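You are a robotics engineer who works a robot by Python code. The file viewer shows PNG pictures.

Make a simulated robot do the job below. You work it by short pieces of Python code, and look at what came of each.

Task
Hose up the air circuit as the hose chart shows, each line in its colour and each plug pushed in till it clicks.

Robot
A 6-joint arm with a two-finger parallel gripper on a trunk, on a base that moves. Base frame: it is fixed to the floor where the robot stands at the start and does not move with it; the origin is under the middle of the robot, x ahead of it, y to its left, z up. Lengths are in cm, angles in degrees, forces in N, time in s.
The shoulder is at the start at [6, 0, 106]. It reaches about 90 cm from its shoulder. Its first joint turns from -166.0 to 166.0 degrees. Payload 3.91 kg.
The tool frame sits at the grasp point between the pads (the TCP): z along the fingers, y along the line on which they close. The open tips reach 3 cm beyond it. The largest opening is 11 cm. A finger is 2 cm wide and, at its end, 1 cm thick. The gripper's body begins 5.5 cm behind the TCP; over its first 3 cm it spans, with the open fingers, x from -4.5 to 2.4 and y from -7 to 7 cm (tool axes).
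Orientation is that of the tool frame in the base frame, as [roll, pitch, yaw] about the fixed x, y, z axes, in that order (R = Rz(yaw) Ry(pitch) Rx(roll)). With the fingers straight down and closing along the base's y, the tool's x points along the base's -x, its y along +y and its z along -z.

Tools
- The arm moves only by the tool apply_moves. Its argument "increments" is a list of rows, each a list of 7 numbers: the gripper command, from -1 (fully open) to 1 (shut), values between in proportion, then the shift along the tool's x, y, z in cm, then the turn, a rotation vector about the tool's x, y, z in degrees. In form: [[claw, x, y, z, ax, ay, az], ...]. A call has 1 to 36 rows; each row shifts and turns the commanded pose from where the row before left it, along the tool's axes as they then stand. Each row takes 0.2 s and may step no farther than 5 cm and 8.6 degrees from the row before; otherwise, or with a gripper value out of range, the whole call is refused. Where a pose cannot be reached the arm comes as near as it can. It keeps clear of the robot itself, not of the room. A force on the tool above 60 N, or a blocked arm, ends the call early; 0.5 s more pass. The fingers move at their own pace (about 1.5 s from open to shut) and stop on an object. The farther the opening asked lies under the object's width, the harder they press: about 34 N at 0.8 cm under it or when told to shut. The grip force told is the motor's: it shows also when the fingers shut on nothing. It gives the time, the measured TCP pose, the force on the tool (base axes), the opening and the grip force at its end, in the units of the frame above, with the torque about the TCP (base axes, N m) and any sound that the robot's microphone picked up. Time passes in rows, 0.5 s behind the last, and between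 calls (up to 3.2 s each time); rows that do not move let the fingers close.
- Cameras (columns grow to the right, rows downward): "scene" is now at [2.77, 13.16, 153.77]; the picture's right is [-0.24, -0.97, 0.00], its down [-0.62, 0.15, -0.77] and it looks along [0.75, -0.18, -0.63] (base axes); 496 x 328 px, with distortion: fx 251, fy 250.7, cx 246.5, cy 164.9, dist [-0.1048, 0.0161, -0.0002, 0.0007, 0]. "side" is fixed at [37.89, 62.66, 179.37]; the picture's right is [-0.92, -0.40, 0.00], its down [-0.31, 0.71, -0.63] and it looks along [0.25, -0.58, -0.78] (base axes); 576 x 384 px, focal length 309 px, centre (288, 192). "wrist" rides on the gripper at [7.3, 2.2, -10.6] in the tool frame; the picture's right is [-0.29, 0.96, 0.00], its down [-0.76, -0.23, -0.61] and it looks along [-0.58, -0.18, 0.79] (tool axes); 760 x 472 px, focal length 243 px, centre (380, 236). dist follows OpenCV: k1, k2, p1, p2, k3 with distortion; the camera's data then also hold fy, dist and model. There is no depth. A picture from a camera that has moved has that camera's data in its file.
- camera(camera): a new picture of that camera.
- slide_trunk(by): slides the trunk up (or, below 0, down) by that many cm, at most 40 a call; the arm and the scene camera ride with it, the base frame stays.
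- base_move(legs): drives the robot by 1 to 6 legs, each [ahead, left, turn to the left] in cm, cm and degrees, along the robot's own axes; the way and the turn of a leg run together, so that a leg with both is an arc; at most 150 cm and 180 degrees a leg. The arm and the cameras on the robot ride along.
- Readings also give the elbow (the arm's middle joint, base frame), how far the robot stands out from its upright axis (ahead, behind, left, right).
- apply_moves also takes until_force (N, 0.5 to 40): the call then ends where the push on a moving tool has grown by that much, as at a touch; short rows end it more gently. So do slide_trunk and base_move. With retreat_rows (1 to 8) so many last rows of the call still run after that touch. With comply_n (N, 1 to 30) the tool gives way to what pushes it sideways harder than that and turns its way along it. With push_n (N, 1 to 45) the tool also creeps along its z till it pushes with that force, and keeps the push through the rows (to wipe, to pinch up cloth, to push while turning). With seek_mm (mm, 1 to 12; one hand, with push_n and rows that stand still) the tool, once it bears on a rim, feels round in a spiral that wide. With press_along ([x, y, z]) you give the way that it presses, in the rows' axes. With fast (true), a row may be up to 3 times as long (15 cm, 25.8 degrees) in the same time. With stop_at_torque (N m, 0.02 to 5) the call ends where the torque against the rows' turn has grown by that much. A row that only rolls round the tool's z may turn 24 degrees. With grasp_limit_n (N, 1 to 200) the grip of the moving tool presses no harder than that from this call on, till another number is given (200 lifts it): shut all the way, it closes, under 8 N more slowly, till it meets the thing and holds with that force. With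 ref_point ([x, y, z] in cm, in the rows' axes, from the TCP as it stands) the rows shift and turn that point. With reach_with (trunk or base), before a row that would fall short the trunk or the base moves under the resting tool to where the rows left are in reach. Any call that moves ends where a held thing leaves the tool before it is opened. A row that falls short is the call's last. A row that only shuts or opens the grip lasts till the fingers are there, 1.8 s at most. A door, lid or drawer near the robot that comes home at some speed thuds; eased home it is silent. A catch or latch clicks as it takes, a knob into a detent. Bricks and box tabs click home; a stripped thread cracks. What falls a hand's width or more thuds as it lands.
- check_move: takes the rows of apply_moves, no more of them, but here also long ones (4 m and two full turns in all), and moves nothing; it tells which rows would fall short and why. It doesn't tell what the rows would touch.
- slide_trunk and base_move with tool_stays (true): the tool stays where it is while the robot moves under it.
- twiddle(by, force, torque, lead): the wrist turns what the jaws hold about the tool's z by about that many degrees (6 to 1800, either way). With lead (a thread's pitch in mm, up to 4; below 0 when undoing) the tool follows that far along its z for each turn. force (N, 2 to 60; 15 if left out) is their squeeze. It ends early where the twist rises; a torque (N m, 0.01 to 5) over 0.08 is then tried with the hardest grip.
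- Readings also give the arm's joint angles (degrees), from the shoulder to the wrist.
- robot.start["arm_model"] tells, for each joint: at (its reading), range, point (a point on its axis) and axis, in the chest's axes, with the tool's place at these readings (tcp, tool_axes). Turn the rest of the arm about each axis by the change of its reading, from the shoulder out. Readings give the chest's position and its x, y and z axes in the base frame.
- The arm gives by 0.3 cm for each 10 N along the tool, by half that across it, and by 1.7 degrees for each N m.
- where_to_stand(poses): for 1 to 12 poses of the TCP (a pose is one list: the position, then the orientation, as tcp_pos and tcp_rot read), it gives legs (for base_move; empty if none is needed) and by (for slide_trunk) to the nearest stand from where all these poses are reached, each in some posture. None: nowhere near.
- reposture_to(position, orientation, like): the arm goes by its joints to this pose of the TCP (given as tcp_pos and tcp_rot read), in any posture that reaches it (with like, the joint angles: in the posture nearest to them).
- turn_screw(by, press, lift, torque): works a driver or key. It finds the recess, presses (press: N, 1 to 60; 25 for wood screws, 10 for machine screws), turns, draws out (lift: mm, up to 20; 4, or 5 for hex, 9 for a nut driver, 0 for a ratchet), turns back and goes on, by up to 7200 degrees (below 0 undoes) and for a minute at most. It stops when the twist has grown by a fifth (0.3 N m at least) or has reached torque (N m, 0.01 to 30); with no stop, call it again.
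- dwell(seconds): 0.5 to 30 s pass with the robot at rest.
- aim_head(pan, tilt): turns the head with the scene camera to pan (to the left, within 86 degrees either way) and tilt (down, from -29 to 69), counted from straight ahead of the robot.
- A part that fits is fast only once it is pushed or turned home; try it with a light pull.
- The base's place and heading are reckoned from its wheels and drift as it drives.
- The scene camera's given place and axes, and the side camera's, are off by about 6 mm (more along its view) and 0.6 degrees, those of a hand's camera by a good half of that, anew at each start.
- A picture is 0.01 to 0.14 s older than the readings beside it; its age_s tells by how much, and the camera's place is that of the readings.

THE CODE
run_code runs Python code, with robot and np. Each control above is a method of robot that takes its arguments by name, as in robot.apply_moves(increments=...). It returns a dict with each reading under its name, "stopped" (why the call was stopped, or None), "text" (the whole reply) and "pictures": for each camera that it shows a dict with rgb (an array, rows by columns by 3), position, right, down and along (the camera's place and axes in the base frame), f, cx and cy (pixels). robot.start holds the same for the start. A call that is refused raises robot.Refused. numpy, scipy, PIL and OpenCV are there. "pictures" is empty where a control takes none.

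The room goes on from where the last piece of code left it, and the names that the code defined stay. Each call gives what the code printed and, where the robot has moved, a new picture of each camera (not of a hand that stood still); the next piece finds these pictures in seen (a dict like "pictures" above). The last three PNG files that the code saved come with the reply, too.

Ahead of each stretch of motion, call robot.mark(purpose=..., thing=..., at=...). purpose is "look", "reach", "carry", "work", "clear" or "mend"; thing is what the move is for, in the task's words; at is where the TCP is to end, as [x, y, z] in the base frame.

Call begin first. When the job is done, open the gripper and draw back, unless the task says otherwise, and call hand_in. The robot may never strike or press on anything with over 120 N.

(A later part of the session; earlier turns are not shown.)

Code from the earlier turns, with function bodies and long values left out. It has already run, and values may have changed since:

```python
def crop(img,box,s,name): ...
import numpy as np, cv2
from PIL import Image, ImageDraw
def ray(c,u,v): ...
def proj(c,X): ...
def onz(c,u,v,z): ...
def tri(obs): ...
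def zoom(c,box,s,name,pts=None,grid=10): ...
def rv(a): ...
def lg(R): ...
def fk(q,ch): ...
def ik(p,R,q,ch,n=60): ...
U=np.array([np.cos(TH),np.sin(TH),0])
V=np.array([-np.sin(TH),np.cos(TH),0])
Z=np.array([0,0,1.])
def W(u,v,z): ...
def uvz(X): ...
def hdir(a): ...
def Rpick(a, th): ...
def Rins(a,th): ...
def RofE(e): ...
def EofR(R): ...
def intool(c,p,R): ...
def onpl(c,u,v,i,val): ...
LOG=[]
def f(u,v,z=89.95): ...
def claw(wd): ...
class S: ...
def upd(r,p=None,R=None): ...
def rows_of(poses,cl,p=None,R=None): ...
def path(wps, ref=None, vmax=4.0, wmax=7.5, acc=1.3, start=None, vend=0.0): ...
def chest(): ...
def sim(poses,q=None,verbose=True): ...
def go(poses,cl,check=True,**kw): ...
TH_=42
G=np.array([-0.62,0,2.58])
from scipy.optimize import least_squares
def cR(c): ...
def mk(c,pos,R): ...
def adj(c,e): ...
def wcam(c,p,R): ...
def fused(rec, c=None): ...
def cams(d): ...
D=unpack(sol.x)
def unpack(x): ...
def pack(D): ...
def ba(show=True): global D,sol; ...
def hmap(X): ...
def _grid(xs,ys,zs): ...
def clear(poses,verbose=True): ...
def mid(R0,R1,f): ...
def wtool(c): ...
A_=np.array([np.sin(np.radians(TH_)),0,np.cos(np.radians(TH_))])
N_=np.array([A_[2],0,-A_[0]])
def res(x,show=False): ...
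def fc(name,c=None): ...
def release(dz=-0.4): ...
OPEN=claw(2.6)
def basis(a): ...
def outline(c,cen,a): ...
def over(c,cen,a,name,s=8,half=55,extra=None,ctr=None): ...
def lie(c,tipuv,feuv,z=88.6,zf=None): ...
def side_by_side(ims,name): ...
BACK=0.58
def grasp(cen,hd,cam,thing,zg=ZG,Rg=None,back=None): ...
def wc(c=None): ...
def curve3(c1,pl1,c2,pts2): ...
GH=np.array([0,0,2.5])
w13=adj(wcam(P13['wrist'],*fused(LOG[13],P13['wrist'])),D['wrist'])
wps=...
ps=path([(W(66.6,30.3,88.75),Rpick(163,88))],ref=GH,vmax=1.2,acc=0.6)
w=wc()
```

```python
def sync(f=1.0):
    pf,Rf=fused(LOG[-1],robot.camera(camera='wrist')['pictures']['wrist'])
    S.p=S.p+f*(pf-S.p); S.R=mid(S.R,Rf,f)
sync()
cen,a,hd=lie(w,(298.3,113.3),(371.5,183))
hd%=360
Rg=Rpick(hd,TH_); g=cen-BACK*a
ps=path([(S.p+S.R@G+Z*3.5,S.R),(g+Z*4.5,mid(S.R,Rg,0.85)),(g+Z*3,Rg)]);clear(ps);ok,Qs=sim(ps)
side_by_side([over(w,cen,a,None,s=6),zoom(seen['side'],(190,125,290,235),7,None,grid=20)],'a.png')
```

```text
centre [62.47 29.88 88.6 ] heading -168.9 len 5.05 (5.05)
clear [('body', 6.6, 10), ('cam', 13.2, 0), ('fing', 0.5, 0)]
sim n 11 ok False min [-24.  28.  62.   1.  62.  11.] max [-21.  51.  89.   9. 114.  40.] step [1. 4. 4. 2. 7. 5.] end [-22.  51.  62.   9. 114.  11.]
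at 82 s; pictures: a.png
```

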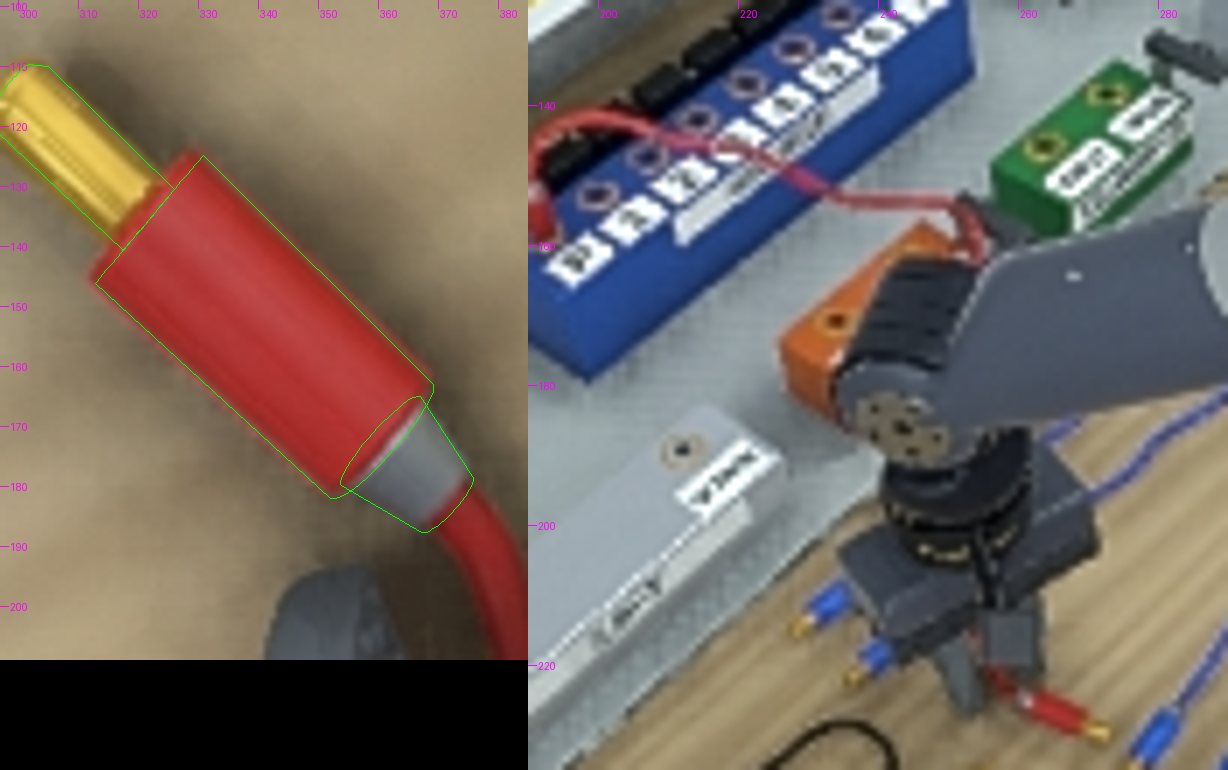

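```python
open('lib7.py','w').write('''
from scipy.ndimage import map_coordinates, gaussian_filter
DIM=dict(tip=2.76,rt=0.34,sf=1.33,rs=0.72,sr=-1.38,rf0=0.55,fe=-2.22,rf1=0.36)
def segs(d): # s0,r0,s1,r1,label
    return [(d['tip']-0.1,d['rt'],d['tip'],d['rt']-0.1,1),(d['sf'],d['rt'],d['tip']-0.1,d['rt'],1),(d['sr'],d['rs'],d['sf'],d['rs'],2),(d['fe'],d['rf1'],d['sr'],d['rf0'],3),(d['fe']-0.5,0.27,d['fe'],0.27,4)]
def cast(c,cen,a,uv,d):
    o=np.array(c['position'])-cen
    Dd=np.array(c['along'])+np.outer((uv[:,0]-c['cx'])/c['f'],c['right'])+np.outer((uv[:,1]-c['cy'])/c['f'],c['down'])
    Dd/=np.linalg.norm(Dd,axis=1)[:,None]
    os_=o@a; ds=Dd@a; op=o-os_*a; dp=Dd-np.outer(ds,a)
    T_=np.full(len(uv),np.inf);L=np.zeros(len(uv),int)
    for s0,r0,s1,r1,lab in segs(d):
        k=(r1-r0)/(s1-s0); ra=r0+k*(os_-s0); rb=k*ds
        A=(dp**2).sum(1)-rb**2;B=dp@op-ra*rb;C=op@op-ra**2;di=B*B-A*C
        t=(-B-np.sqrt(np.maximum(di,0)))/A; s=os_+t*ds
        m=(di>0)&(s>=s0)&(s<=s1)&(t<T_);T_[m]=t[m];L[m]=lab
        for sc_,rc in((s0,r0),(s1,r1)):
            t=(sc_-os_)/np.where(np.abs(ds)<1e-9,1e-9,ds); m=(t>0)&(np.linalg.norm(op+dp*t[:,None],axis=1)<=rc)&(t<T_);T_[m]=t[m];L[m]=lab
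    return L,T_
def epts(c,cen,a,d):
    vv=np.array(c['position'])-cen; b=vv-(vv@a)*a; dist=np.linalg.norm(b); b/=dist; e=np.cross(a,b)
    Pn=[];Tn=[]
    for s0,r0,s1,r1,lab in segs(d)[1:4]:
        for f in np.linspace(0.1,0.9,{1:7,2:14,3:4}[lab]):
            s=s0+f*(s1-s0);r=r0+f*(r1-r0);ca=r/dist;sa=np.sqrt(1-ca*ca)
            for sg in(1,-1):
                n=b*ca+e*sa*sg;Pn.append(cen+s*a+r*n);Tn.append(a*(s1-s0)+n*(r1-r0))
    for s,r,n_ in((d['sf'],d['rs'],36),(d['sr'],d['rs'],36),(d['sr'],d['rf0'],28),(d['sf'],d['rt'],18),(d['tip'],d['rt']-0.1,18),(d['fe'],d['rf1'],18),(d['fe'],0.27,14)):
        for t in (np.arange(n_)+0.5)/n_*2*np.pi:
            Pn.append(cen+s*a+r*(b*np.cos(t)+e*np.sin(t)));Tn.append(-b*np.sin(t)+e*np.cos(t))
    Pn=np.array(Pn);Tn=np.array(Tn)
    uv=proj(c,Pn);t2=proj(c,Pn+1e-3*Tn)-uv;ln=np.linalg.norm(t2,axis=1);t2/=ln[:,None]
    return Pn,uv,np.stack([-t2[:,1],t2[:,0]],1),ln/1e-3/np.linalg.norm(Tn,axis=1)*np.linalg.norm(vv)/c['f']
def edges(c,cen,a,d,rng=2.0,mask=None):
    Pn,uv,n,fs=epts(c,cen,a,d)
    l1,_=cast(c,cen,a,uv+0.25*n,d);l2,_=cast(c,cen,a,uv-0.25*n,d);_,t0=cast(c,cen,a,uv,d)
    ok=(l1!=l2)&(t0>np.linalg.norm(Pn-c['position'],axis=1)-0.08)&(fs>0.5)&(np.minimum(l1,l2)+np.maximum(l1,l2)*10!=40)
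    if mask is not None: ok&=mask(uv+rng*n)&mask(uv-rng*n)
    img=c['rgb'].astype(float);ts=np.arange(-rng,rng+0.01,0.1)
    def samp(q): return np.stack([map_coordinates(img[...,j],[q[...,1]-0.5,q[...,0]-0.5],order=1,mode='nearest') for j in range(3)],-1)
    q=uv[:,None]+n[:,None]*ts[None,:,None];tg=np.stack([n[:,1],-n[:,0]],1)[:,None]
    gr=sum(samp(q+0.6*n[:,None]+k*tg)-samp(q-0.6*n[:,None]+k*tg) for k in(-0.6,0,0.6))/3
    gm=np.sqrt((gr@[0.3,0.59,0.11])**2+0.3*(gr**2).mean(-1))
    j=gm.argmax(1);ok&=(j>0)&(j<len(ts)-1)&(gm.max(1)>6)
    wgt=np.maximum(gm-0.7*gm.max(1)[:,None],0)*(np.abs(ts[None]-ts[j][:,None])<1.0);off=(wgt*ts).sum(1)/(wgt.sum(1)+1e-9)
    return ok,uv+n*off[:,None],n,np.minimum(1,gm.max(1)/25)
def fitplug(cs,cen,a,prior=None,mask=None,d=None,rngs=(3,2,1.5,1.5)):
    d=DIM if d is None else d; cs=cs if isinstance(cs,list) else [cs]
    for rng in rngs:
        E=[edges(c,cen,a,d,rng,mask) for c in cs];a,b,e=basis(a)
        def st(x):
            aa=a+x[3]*b+x[4]*e;return cen+x[:3],aa/np.linalg.norm(aa)
        def f(x):
            cc,aa=st(x);o=[]
            for c,(ok,m,n,wt) in zip(cs,E): o.append((((epts(c,cc,aa,d)[1]-m)*n).sum(1)*wt)[ok]/0.6)
            if prior: o.append(prior(cc,aa))
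            return np.concatenate(o)
        s=least_squares(f,np.zeros(5),loss='cauchy',f_scale=0.8,diff_step=None,max_nfev=15);cen,a=st(s.x)
    return cen,a,np.sqrt(np.mean(s.fun**2))*0.6,E
def over(c,cen,a,name,s=8,half=55,extra=None,ctr=None):
    u,v=proj(c,cen) if ctr is None else ctr
    x0,y0=int(u-half*0.8),int(v-half)
    im=zoom(c,(x0,y0,x0+int(1.6*half),y0+2*half),s,None,pts=extra); dr=ImageDraw.Draw(im)
    Pn,uv,n,fs=epts(c,cen,a,DIM)
    l1,_=cast(c,cen,a,uv+0.25*n,DIM);l2,_=cast(c,cen,a,uv-0.25*n,DIM)
    for x,y in uv[l1!=l2]:
        x=(x-x0)*s;y=(y-y0)*s;dr.ellipse([x-1,y-1,x+1,y+1],fill=(0,255,0))
    if name: im.save(name)
    return im
def desc(cen,a): return 'centre %s heading %.1f tilt(tip down) %.1f'%(uvz(cen).round(2),np.degrees(np.arctan2(a@V,a@U)),-np.degrees(np.arcsin(a[2])))
''')
exec(open('lib7.py').read())
C=cams(D); w22=w
tests=[(C['w3'],k) for k in ['r1a','b1b','b1a','ya','yb','b2b']]+[(w22,'ya'),(w22,'b2a')]+[(C['w2'],k) for k in ['b1a','b1b']]
FL=[]
for c,k in tests:
    pu,pv,aa=D['plug'][k]
    cc,a2,rms,E=fitplug(c,W(pu,pv,88.6),hdir(aa),rngs=(4,3,2,1.5,1.5))
    print(k,desc(cc,a2),round(rms,2),E[0][0].sum());FL.append((c,cc,a2))
cc,a2,rms,E=fitplug(w,cen,a);print('red',desc(cc,a2),rms)
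side_by_side([over(w,cc,a2,None,s=7),over(*FL[2],None,s=7)],'a.png')
```

```text
r1a centre [65.83 28.93 88.44] heading 84.5 tilt(tip down) -2.8 0.54 89
b1b centre [71.6  32.3  88.53] heading 84.1 tilt(tip down) -2.1 0.35 95
b1a centre [75.64 31.76 88.7 ] heading 85.2 tilt(tip down) -1.2 0.4 90
ya centre [63.24 36.9  88.97] heading -94.6 tilt(tip down) -8.4 0.4 88
yb centre [59.23 37.08 89.12] heading -94.9 tilt(tip down) -2.5 0.38 92
b2b centre [53.66 28.11 88.72] heading 99.5 tilt(tip down) 0.1 0.38 81
ya centre [63.22 37.02 88.86] heading -95.4 tilt(tip down) 1.5 0.42 66
b2a centre [57.83 28.28 88.71] heading 96.0 tilt(tip down) 0.4 0.41 91
b1a centre [75.86 31.83 88.39] heading 83.9 tilt(tip down) -2.1 0.34 91
b1b centre [71.74 32.4  88.15] heading 83.9 tilt(tip down) -3.3 0.28 92
red centre [62.46 29.83 88.46] heading -166.1 tilt(tip down) -0.3 0.3891792864222405
at 82 s; pictures: a.png
```

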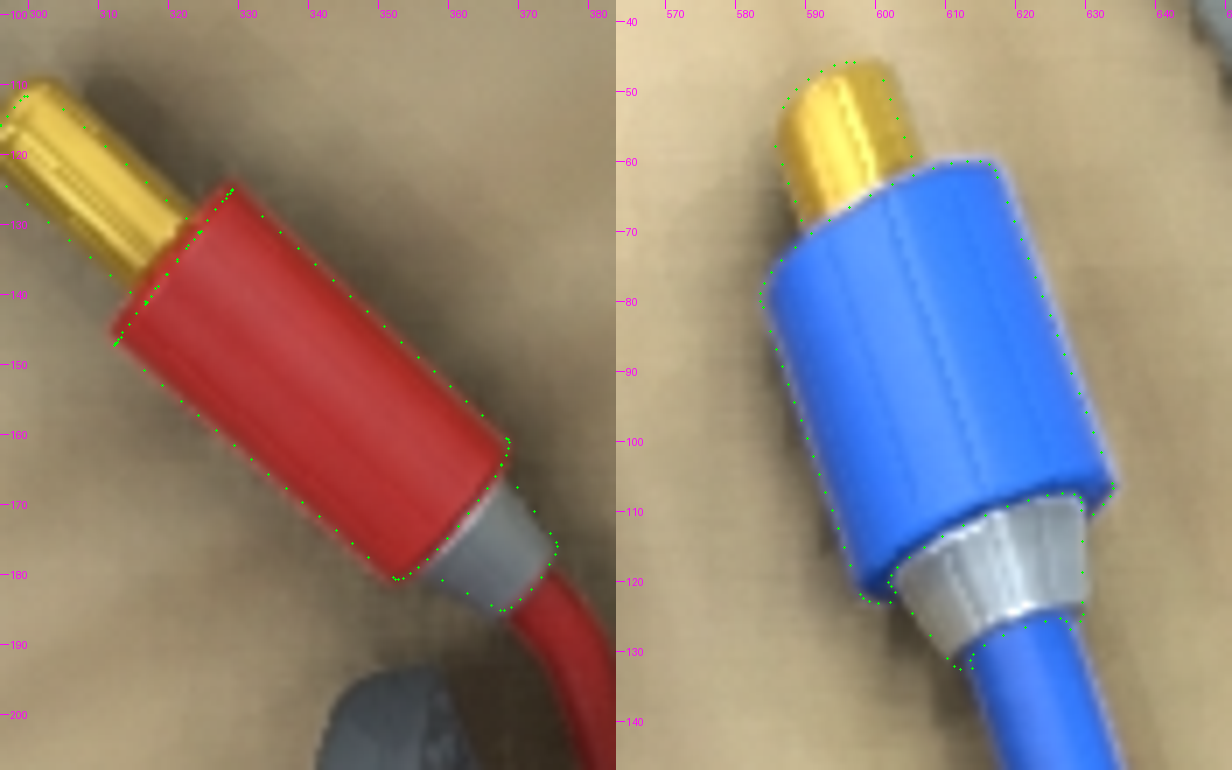

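```python
def setth(th):
    global TH_,G,A_,N_,BACK
    TH_=th;t=np.radians(th);A_=np.array([np.sin(t),0,np.cos(t)]);N_=np.array([np.cos(t),0,-np.sin(t)])
    Acor=np.array([-1,0,3.]);Bcor=np.array([1,0,3.])
    n=Acor@N_+0.563
    p1=np.array([-1,0,(-np.cos(t)-n)/np.sin(t)]);p2=np.array([(n+3*np.sin(t))/np.cos(t),0,3])
    G=(p1+p2)/2; BACK=(Bcor-G)@A_+0.5-1.33
    print('G',G.round(2),'BACK',round(BACK,2))
setth(42);setth(45)
hd=192.5;cen=W(62.46,29.85,88.6)
Rg=Rpick(hd,TH_); g=cen-BACK*hdir(hd); g[2]=88.48
ps=path([(S.p+S.R@G+Z*3-U*0.5,mid(S.R,Rg,0.15)),(g+Z*3.2,mid(S.R,Rg,0.85)),(g+Z*1.5,Rg),(g,Rg)],vmax=2.5,acc=0.9);clear(ps);ok,Qs=sim(ps)
robot.mark(purpose="mend",thing="red hose, second plug, grasp again",at=list(ps[-1][0]))
r=go(ps,OPEN)
w=wc();cc,a2,rms,E=fitplug(w,cen,hdir(hd));print(desc(cc,a2),rms)
pf,Rf=fused(LOG[-1],w['raw']);print('G',uvz(pf+Rf@G).round(2))
side_by_side([over(w,cc,a2,None,s=7),zoom(robot.camera(camera='side')['pictures']['side'],(180,125,290,235),7,None,grid=20)],'a.png')
```

```text
G [-0.62  0.    2.58] BACK 0.57
G [-0.6  0.   2.6] BACK 0.58
clear [('body', 4.0, 10), ('cam', 13.0, 0), ('fing', -0.6, 10)]
sim n 11 ok True min [-24.  30.  64.   1.  62.   9.] max [-22.  52.  89.   8. 110.  40.] step [1. 4. 4. 2. 7. 4.] end [-22.  52.  65.   7. 108.   9.]
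sim n 11 ok True min [-24.  30.  64.   1.  62.   9.] max [-22.  52.  89.   8. 110.  40.] step [1. 4. 4. 2. 7. 4.] end [-22.  52.  65.   7. 108.   9.]
#23 t84.0 tcp(uvz) [64.53 30.19 90.9 ] err [ 0.12 -0.09  0.15] [ 0.  -0.2 -0. ] F [ 0.  -0.6  6.6] T [-0.02  0.05  0.01] w 2.53 0.1 q [-22.1  51.9  64.6   7.4 107.7   9.4] chestz 98.23 stop: None ["joints allow a turn about the tool's z of: [160.0, -180.0]", 'stops so far: 1, the hardest at 64 N']
centre [62.42 29.98 89.  ] heading -169.1 tilt(tip down) 2.6 0.4245927331553812
G [63.13 29.99 88.64]
at 84 s; pictures: scene, wrist, side, a.png
```

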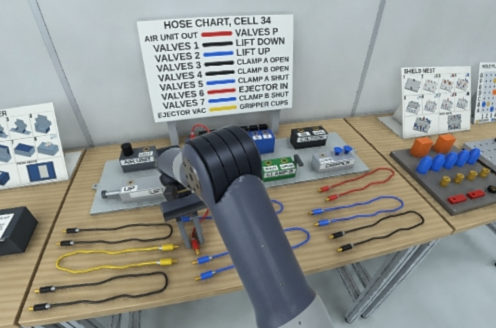

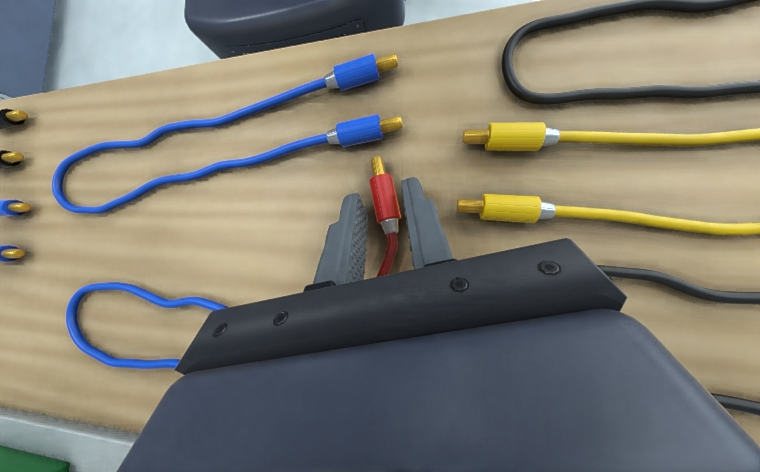

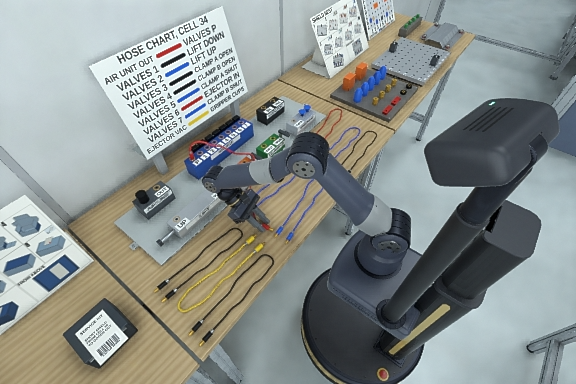

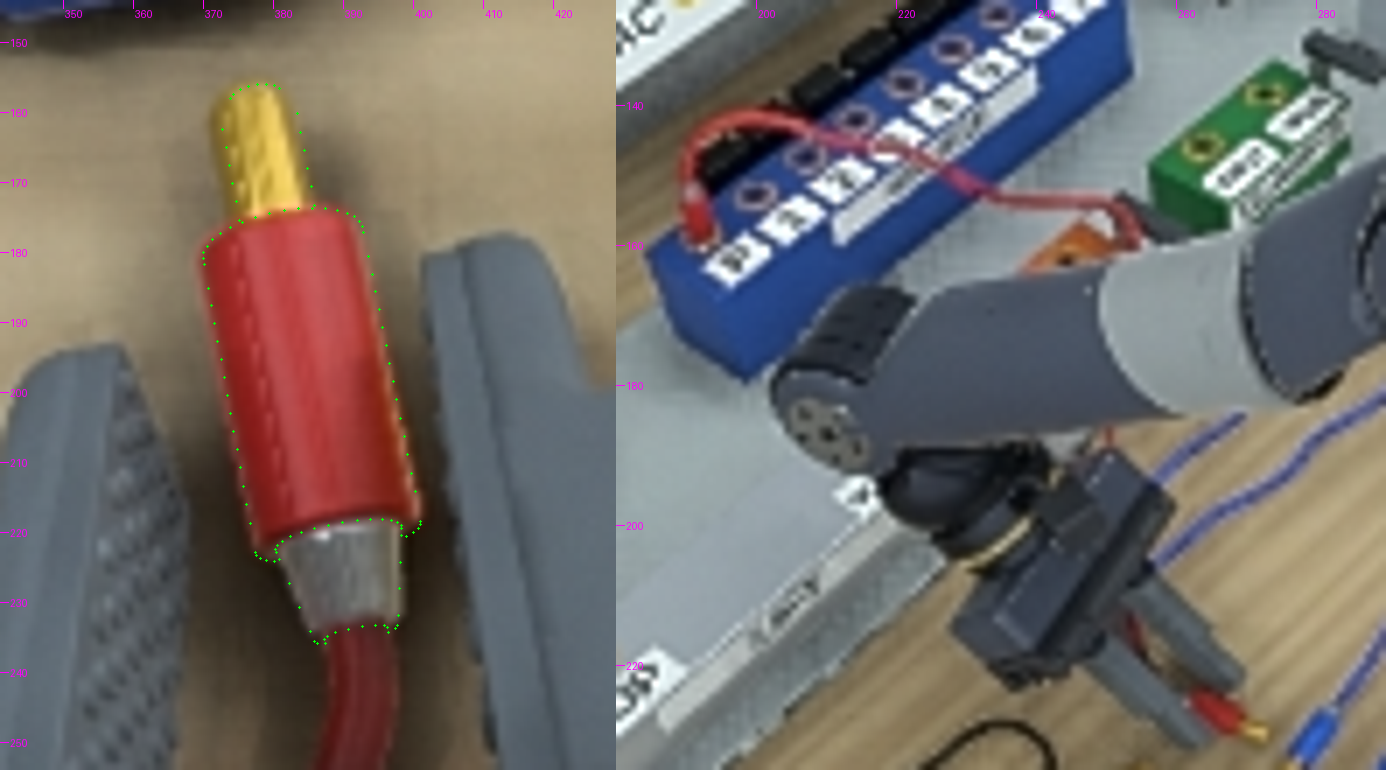

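```python
p_=S.p+Z*0.12
r=go([(p_,S.R),(p_,S.R)],[OPEN,1.0],check=False)
assert 1.2<r['gripper_width']<1.5
wg=wc()
Ri=Rins(12,TH_); pt=D['port']['OUT']; g0=S.p+S.R@G
Rm_=Rins(35,TH_)
wps=[(g0+Z*6+V*0.5,mid(S.R,Rm_,0.12)),(W(70,44,105),mid(S.R,Rm_,0.55)),(W(84,60,107),Rm_)]
ps=path(wps);clear(ps);ok,Qs=sim(ps)
print([round(float(np.linalg.norm(p+R@G-W(100.6,26.9,100))),1) for p,R in ps])
print([round(float(np.linalg.norm(p+R@G-W(85,22,94))),1) for p,R in ps])
```

```text
#24 t84.9 tcp(uvz) [64.53 30.24 90.9 ] err [ 0.12 -0.05  0.03] [ 0.1  0.  -0.2] F [1.5 1.7 2.9] T [0.01 0.04 0.02] w 1.34 34.6 q [-22.1  52.   64.5   7.5 107.9   9.4] chestz 98.27 stop: None ["joints allow a turn about the tool's z of: [160.0, -180.0]", 'stops so far: 1, the hardest at 64 N']
clear [('body', 5.1, 0), ('cam', 15.0, 0), ('fing', 0.3, 0)]
sim n 16 ok True min [-41.  32.  44.  -6.  45.   7.] max [-22.  52.  68.   8. 108.  10.] step [2. 6. 3. 2. 7. 1.] end [-41.  46.  44.  -6.  45.   9.]
[39.2, 38.7, 38.2, 37.7, 37.0, 36.3, 35.8, 35.5, 35.4, 35.3, 35.4, 35.7, 36.2, 36.9, 37.4, 37.7]
[23.8, 23.6, 23.5, 23.8, 24.3, 25.2, 26.4, 27.8, 29.2, 30.6, 32.3, 34.2, 36.3, 38.3, 39.6, 40.2]
at 85 s; pictures: scene, wrist, side
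```

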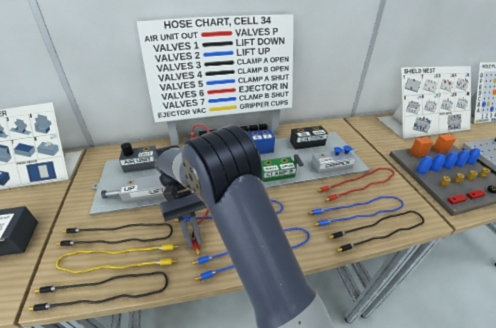

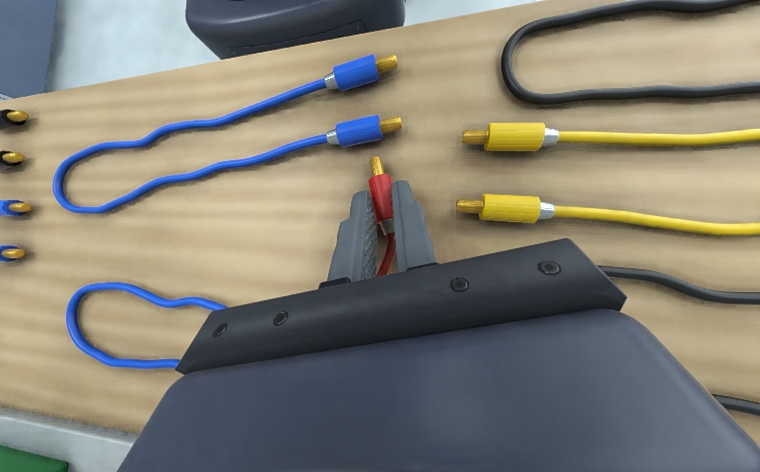

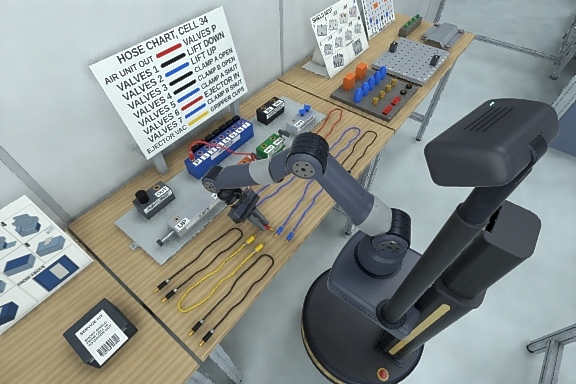

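```python
wps=[(g0+Z*6+V*0.5,mid(S.R,Rm_,0.15)),(W(71,44,106),mid(S.R,Rm_,0.65))]
ps=path(wps);clear(ps)
robot.mark(purpose="carry",thing="red hose plug to AIR UNIT OUT",at=list(W(98.4,43.3,101.3)))
r=go(ps,1.0)
def both(b1=(150,110,310,250),b2=(120,100,300,240),s=5,name='b.png'):
    side_by_side([zoom(robot.camera(camera='side')['pictures']['side'],b1,s,None,grid=20),zoom(robot.camera(camera='scene')['pictures']['scene'],b2,s,None,grid=20)],name)
both()
```

```text
clear [('body', 5.1, 0), ('cam', 15.0, 0), ('fing', 0.2, 0)]
sim n 11 ok True min [-35.  26.  63.   2.  75.   6.] max [-22.  52.  72.   8. 108.   9.] step [2. 6. 2. 1. 5. 1.] end [-35.  28.  63.   2.  75.   8.]
#25 t88.2 tcp(uvz) [ 69.9   43.22 108.34] err [-0.12 -0.07 -0.04] [ 0.2 -0.1 -0. ] F [ 0.1 -0.4 -0.2] T [-0.01  0.01  0.  ] w 1.33 34.0 q [-34.7  27.8  63.2   2.4  74.7   7.8] chestz 98.26 stop: None ["joints allow a turn about the tool's z of: [160.0, -180.0]", 'stops so far: 1, the hardest at 64 N']
at 88 s; pictures: scene, wrist, side, b.png
```

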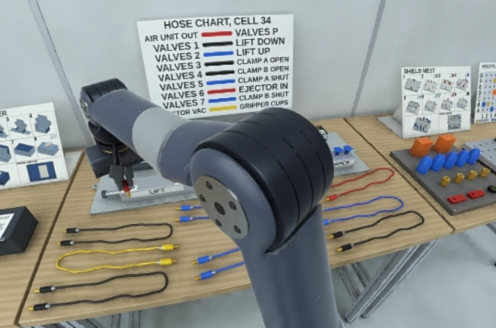

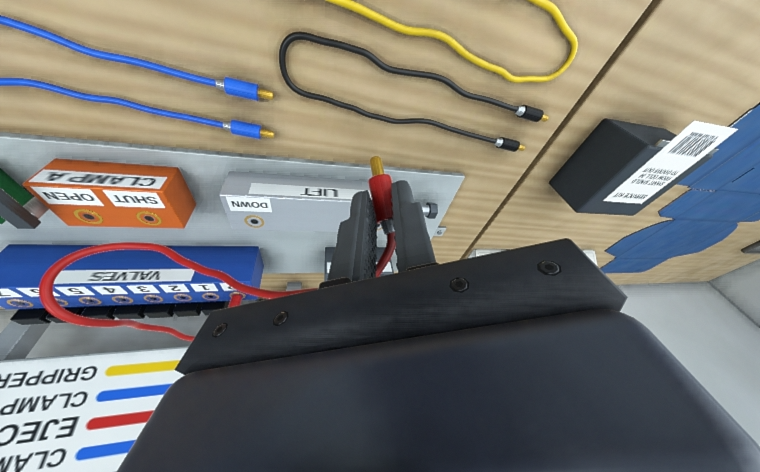

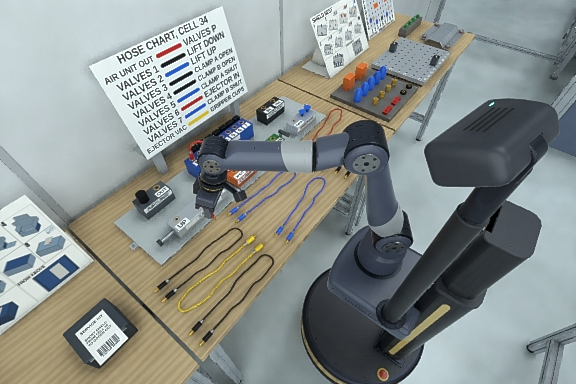

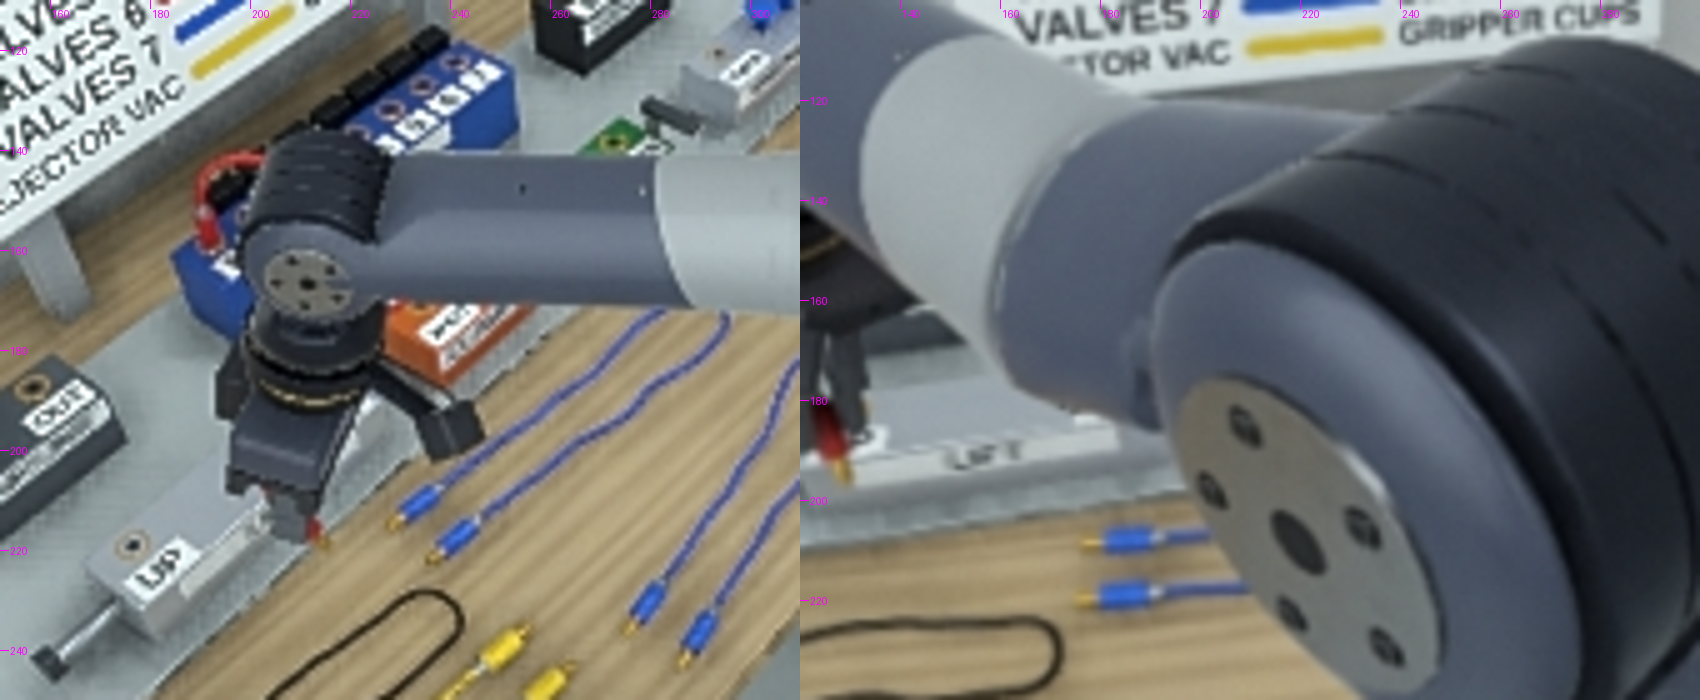

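```python
Rm_=Rins(38,TH_)
HOV=1.3
wps=[(W(78,60,105),mid(S.R,Rm_,0.7)),(W(86,67,104),Rm_),(W(93,59,105),Rins(28,TH_)),(W(99.5,46,103),Ri),(W(pt[0],pt[1],pt[2]+0.25+3.45+HOV),Ri)]
ps=path(wps,vmax=3.5);clear(ps);ok,Qs=sim(ps)
print([round(float(np.linalg.norm(p+R@G-W(100.6,26.9,100))),1) for p,R in ps])
r=go(ps,1.0)
FMASK=lambda uv: (uv[:,1]<179)|((uv[:,0]<389.5+(uv[:,1]-183)*0.06)&(uv[:,0]>368+(uv[:,1]-190)*0.1))
def inhand(c,prior=True,s0=0.0,tilt=3.0,nsig=0.2):
    ct=wtool(c)
    pr=lambda cc,aa: np.array([cc[1]/0.03,aa[1]/0.02,((cc-BACK*aa-G)@N_-0.1)/nsig,aa@N_/np.radians(tilt)])
    cc,aa,rms,E=fitplug(ct,G+(BACK+s0)*A_,A_,prior=pr,mask=FMASK,rngs=(6,4,2,1.5,1.5))
    tip=cc+DIM['tip']*aa
    print('in hand: centre s %.2f n %.2f | tip s %.2f n %.2f y %.2f | tilt %.1f yaw %.1f rms %.2f'%((cc-G)@A_,(cc-G)@N_,(tip-G)@A_,(tip-G)@N_,tip[1],np.degrees(aa@N_),np.degrees(aa[1]),rms))
    return cc,aa,tip
w=wc()
cc,aa,tip=inhand(wg,s0=0.15);cc2,aa2,tip2=inhand(w,s0=0.15)
side_by_side([over(wtool(wg),cc,aa,None),over(wtool(w),cc2,aa2,None,ctr=(380,185),extra=proj(w,W(*pt)+Z*0.25))],'a.png')
both()
```

```text
clear [('body', 12.8, 17), ('cam', 8.1, 18), ('fing', 3.5, 18)]
sim n 19 ok True min [-45.  28.  17. -15.  46.   7.] max [-26.  63.  63.   2.  75.  22.] step [ 2.  6. 10.  2.  5.  3.] end [-26.  60.  31. -14.  46.  20.]
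[35.0, 35.7, 36.8, 37.9, 39.0, 40.2, 41.3, 42.4, 43.0, 41.3, 38.1, 34.8, 31.5, 28.0, 24.6, 21.2, 18.3, 17.2, 16.8]
sim n 19 ok True min [-45.  28.  17. -15.  46.   7.] max [-26.  63.  63.   2.  75.  22.] step [ 2.  6. 10.  2.  5.  3.] end [-26.  60.  31. -14.  46.  20.]
#26 t93.4 tcp(uvz) [ 98.4   43.04 101.18] err [-0.05 -0.19  0.05] [ 0.3 -0.  -0. ] F [-0.3 -0.1 -0.5] T [ 0.05  0.   -0.01] w 1.33 34.0 q [-25.6  59.5  31.4 -13.5  45.5  19.7] chestz 98.26 stop: None ["joints allow a turn about the tool's z of: [150.0, -190.0]", 'stops so far: 1, the hardest at 64 N']
in hand: centre s 0.80 n 0.08 | tip s 3.56 n 0.05 y -0.04 | tilt -0.6 yaw -1.5 rms 0.33
in hand: centre s 0.83 n 0.03 | tip s 3.59 n 0.06 y 0.04 | tilt 0.6 yaw 0.6 rms 0.42
at 94 s; pictures: scene, wrist, side, a.png, b.png
```

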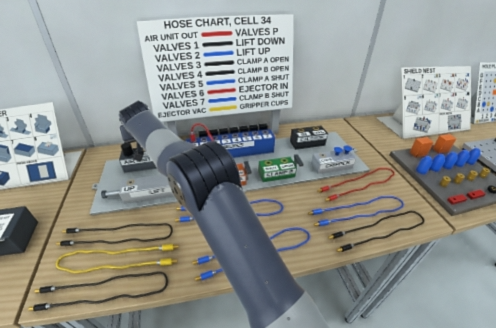

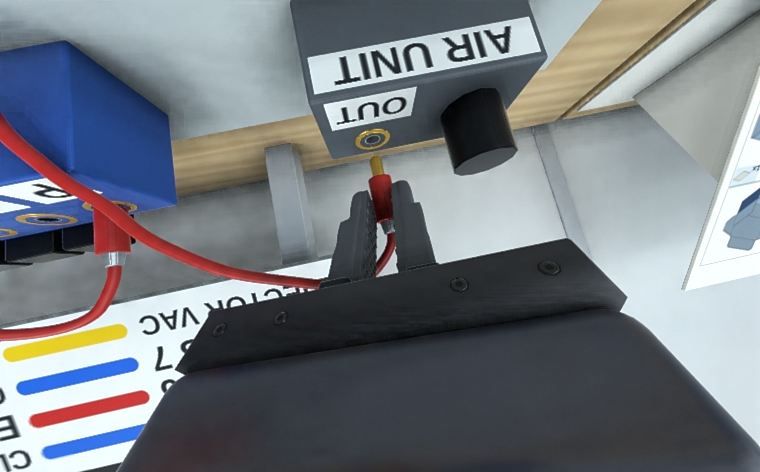

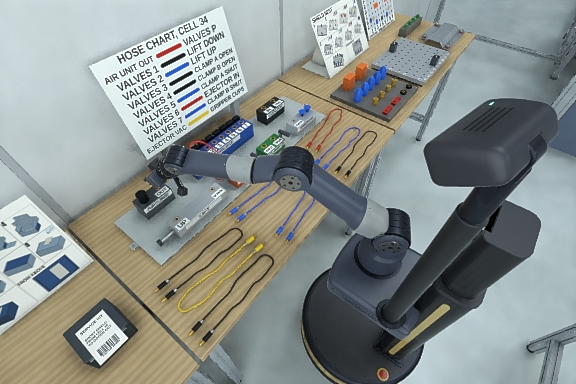

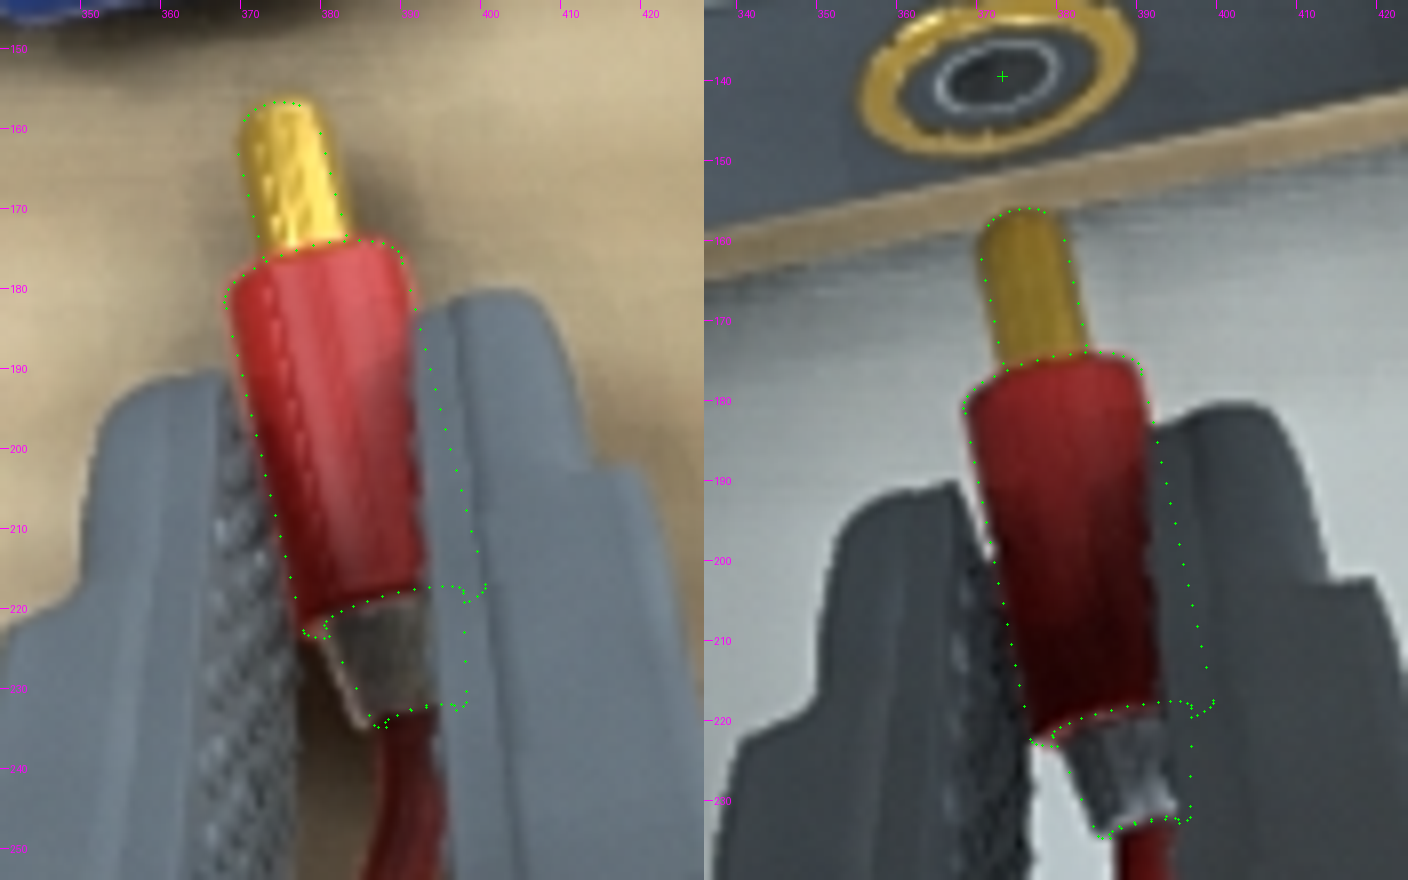

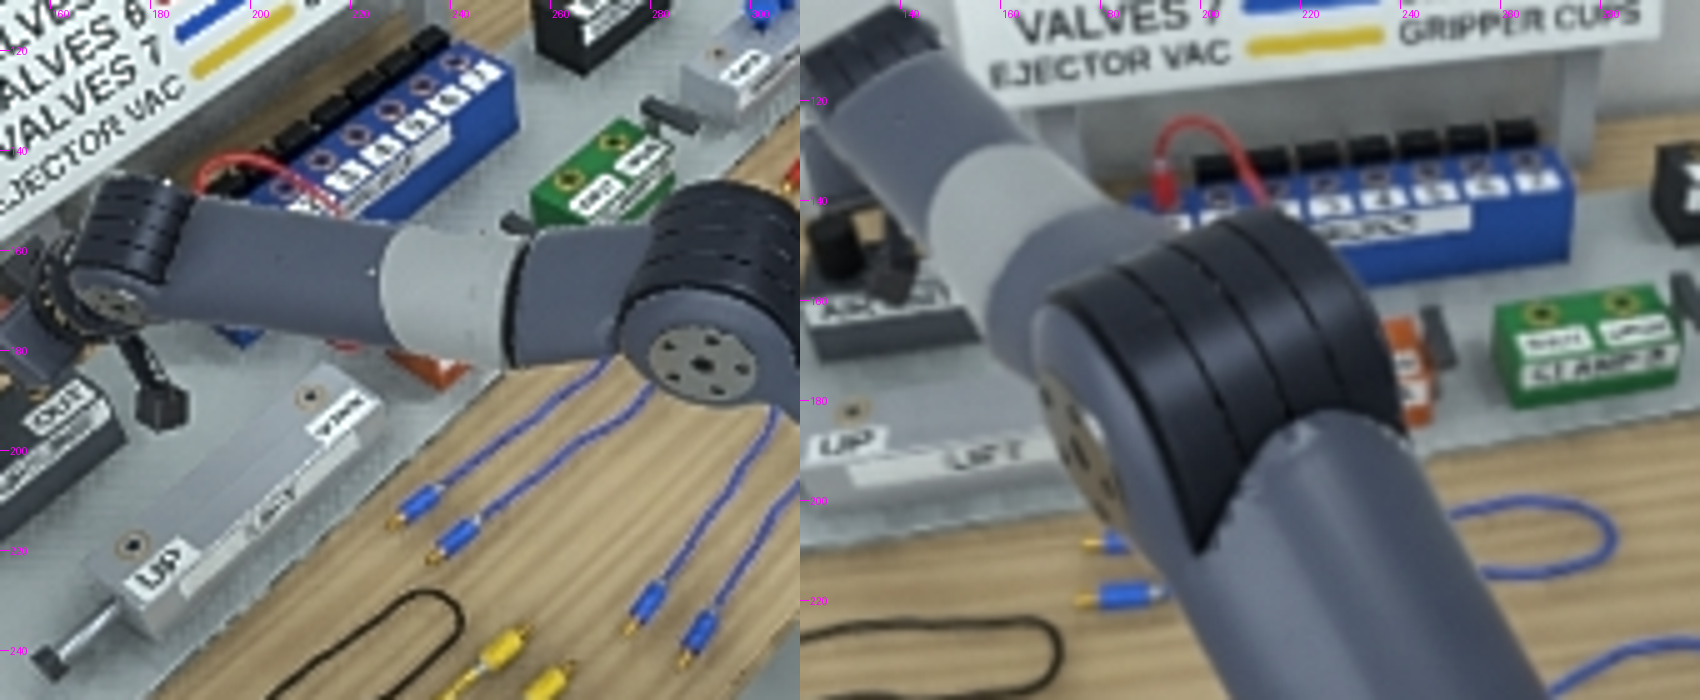

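```python
open('lib8.py','w').write('''
def ringpts(X,r,n=48):
    t=np.linspace(0,2*np.pi,n,endpoint=False); return X+r*(np.outer(np.cos(t),U)+np.outer(np.sin(t),V))
def search(c,uv,n,rng):
    img=c['rgb'].astype(float);ts=np.arange(-rng,rng+0.01,0.1)
    def samp(q): return np.stack([map_coordinates(img[...,j],[q[...,1]-0.5,q[...,0]-0.5],order=1,mode='nearest') for j in range(3)],-1)
    q=uv[:,None]+n[:,None]*ts[None,:,None]
    gr=samp(q-0.6*n[:,None])-samp(q+0.6*n[:,None])
    gm=gr@[0.7,0.3,-1.0]   # brass inside, something else outside
    j=gm.argmax(1);ok=(j>0)&(j<len(ts)-1)&(gm.max(1)>10)
    wgt=np.maximum(gm-0.6*gm.max(1)[:,None],0)*(np.abs(ts[None]-ts[j][:,None])<1.3);off=(wgt*ts).sum(1)/(wgt.sum(1)+1e-9)
    return ok,uv+n*off[:,None]
def fitring(c,X0,r,sig=(5,5,5),freer=False,rngs=(4,2,1.5)):
    X=X0.copy()
    for rng in rngs:
        uv=proj(c,ringpts(X,r));tg=np.roll(uv,-1,0)-np.roll(uv,1,0);n=np.stack([tg[:,1],-tg[:,0]],1);n/=np.linalg.norm(n,axis=1)[:,None]
        n*=np.sign(((uv-uv.mean(0))*n).sum(1))[:,None]
        ok,m=search(c,uv,n,rng)
        f=lambda x: np.r_[(((proj(c,ringpts(x[:3],x[3]))-m)*n).sum(1))[ok]/0.5,uvz(x[:3]-X0)/sig,(x[3]-r)/(1 if freer else 1e-4)]
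        s=least_squares(f,np.r_[X,r],loss='cauchy');X=s.x[:3]
        if freer: r=s.x[3]
    return X,r,ok.sum()
''')
exec(open('lib8.py').read())
C=cams(D)
for k in ['P','V1','V2','V3','OUT']:
    X,rr,n=fitring(C['w5'],W(*D['port'][k]),1.1,sig=(0.005,1,1),freer=True);print(k,(uvz(X)-D['port'][k]).round(2),round(rr,3),n)
X,rr,n=fitring(w13,W(*D['port']['OUT'])+Z*0.2,1.1,sig=(1,1,0.005),freer=True);print('w13 OUT',uvz(X).round(2),rr,n)
X,rr,n=fitring(w,W(*D['port']['OUT'])+Z*0.25,1.1,sig=(0.005,1,1),freer=True);print(uvz(X).round(2),rr,n)
for rr in (1.1,1.12):
    X,rr,n=fitring(w,W(*D['port']['OUT'])+Z*0.25,rr);print(uvz(X).round(2),rr,n)
pf,Rf=fused(LOG[-1],w['raw']);print('tip',uvz(pf+Rf@tip2).round(2))
```

```text
P [0.   0.01 0.03] 1.158 48
V1 [ 0.   -0.    0.03] 1.153 48
V2 [0.   0.   0.03] 1.154 48
V3 [0.   0.01 0.03] 1.15 48
OUT [ 0.   -0.02  0.03] 1.152 48
w13 OUT [100.65  43.59  94.92] 1.184688939725468 48
[100.67  43.67  94.99] 1.1495774999152235 48
[100.04  43.61  95.34] 1.1 48
[100.29  43.63  95.2 ] 1.12 48
tip [100.73  43.57  96.2 ]
at 94 s; pictures: none, as the robot has not moved
```

```python
RING=1.152
PORTN={'OUT':'AIR UNIT OUT','P':'VALVES P','UP':'LIFT UP','DOWN':'LIFT DOWN','AS':'CLAMP A SHUT','AO':'CLAMP A OPEN','BS':'CLAMP B SHUT','BO':'CLAMP B OPEN','IN':'EJECTOR IN','VAC':'EJECTOR VAC','CUPS':'GRIPPER CUPS'}
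for i in range(1,8): PORTN['V%d'%i]='VALVES %d'%i
def insert(k,X,tip,cam,col,over_=1.0,lim=16):
    pf,Rf=fused(LOG[-1],cam['raw']); d=X-(pf+Rf@tip); h=-d[2]; d[2]=0
    print('shift',uvz(d).round(2),'height',round(h,2))
    seat=S.p+d-Z*(h+1.40); S.seatm=pf[2]-(h+1.40)
    robot.mark(purpose="work",thing="%s hose plug into %s"%(col,PORTN[k]),at=list(seat))
    n0=max(2,int(np.ceil((h-0.15)/0.42)))
    ps=[(S.p+d*min(1,(i+1)/(n0-1))-Z*(h-0.15)*(i+1)/n0,S.R) for i in range(n0)]
    z0=ps[-1][0].copy();tot=0.15+1.40+over_;n1=int(np.ceil(tot/0.26))
    ps+=[(z0-Z*tot*(i+1)/n1,S.R) for i in range(n1)]
    R_=S.R.copy(); r=go(ps,1.0,until_force=lim)
    if r['stopped']:
        S.R=R_; S.p=seat.copy(); S.p[2]=S.pm[2]; S.unsure=True
    print('short of seat by',round(S.pm[2]-S.seatm,2))
    S.seat=seat
    return r
def pull(k,col,up=0.3):
    z1=S.seat[2]+(S.pm[2]-S.seatm)*0+up
    robot.mark(purpose="work",thing="%s hose plug in %s, light pull"%(col,PORTN[k]),at=list(S.seat))
    dz=z1-S.p[2]; zm=S.pm[2]
    ps=[(S.p+Z*dz*f,S.R) for f in (0.35,0.65,0.87,1.0)]
    r=go(ps,1.0,check=False); print('rose by',round(S.pm[2]-zm,2)); return r
X,rr,n=fitring(w,W(*D['port']['OUT'])+Z*0.25,RING,sig=(0.1,0.3,0.3));print(uvz(X).round(2))
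tip=(tip+tip2)/2
r=insert('OUT',X,tip,w,'red')
if 'snap' in r['text'] and not r['stopped']: r=pull('OUT','red')
w=wc();zoom(w,(330,130,430,250),6,'a.png')
```

```text
[100.68  43.67  94.98]
shift [-0.06  0.14  0.  ] height 1.23
sim n 13 ok True min [-26.  60.  31. -15.  41.  20.] max [-26.  61.  35. -14.  46.  22.] step [0. 1. 0. 1. 1. 0.] end [-26.  61.  35. -15.  41.  22.]
#27 t96.8 tcp(uvz) [98.33 43.18 98.58] err [-0.07 -0.19  1.08] [ 0.4 -0.7 -0.1] F [-3.5 -4.4 13.1] T [-0.14 -0.14 -0.05] w 1.33 34.1 q [-25.8  60.3  35.  -15.4  40.7  21.9] chestz 98.31 stop: None ["joints allow a turn about the tool's z of: [150.0, -190.0]", 'heard: snap', 'stops so far: 1, the hardest at 64 N']
short of seat by 0.01
#28 t97.8 tcp(uvz) [98.54 43.25 98.64] err [ 0.14 -0.12 -0.16] [-0.1  0.3 -0.3] F [-1.8 -2.3 -3. ] T [-0.08  0.15 -0.04] w 1.33 34.4 q [-25.8  60.6  33.6 -15.   42.9  21.4] chestz 98.14 stop: None ["joints allow a turn about the tool's z of: [150.0, -190.0]", 'stops so far: 1, the hardest at 64 N']
rose by 0.06
at 98 s; pictures: scene, wrist, side, a.png
```

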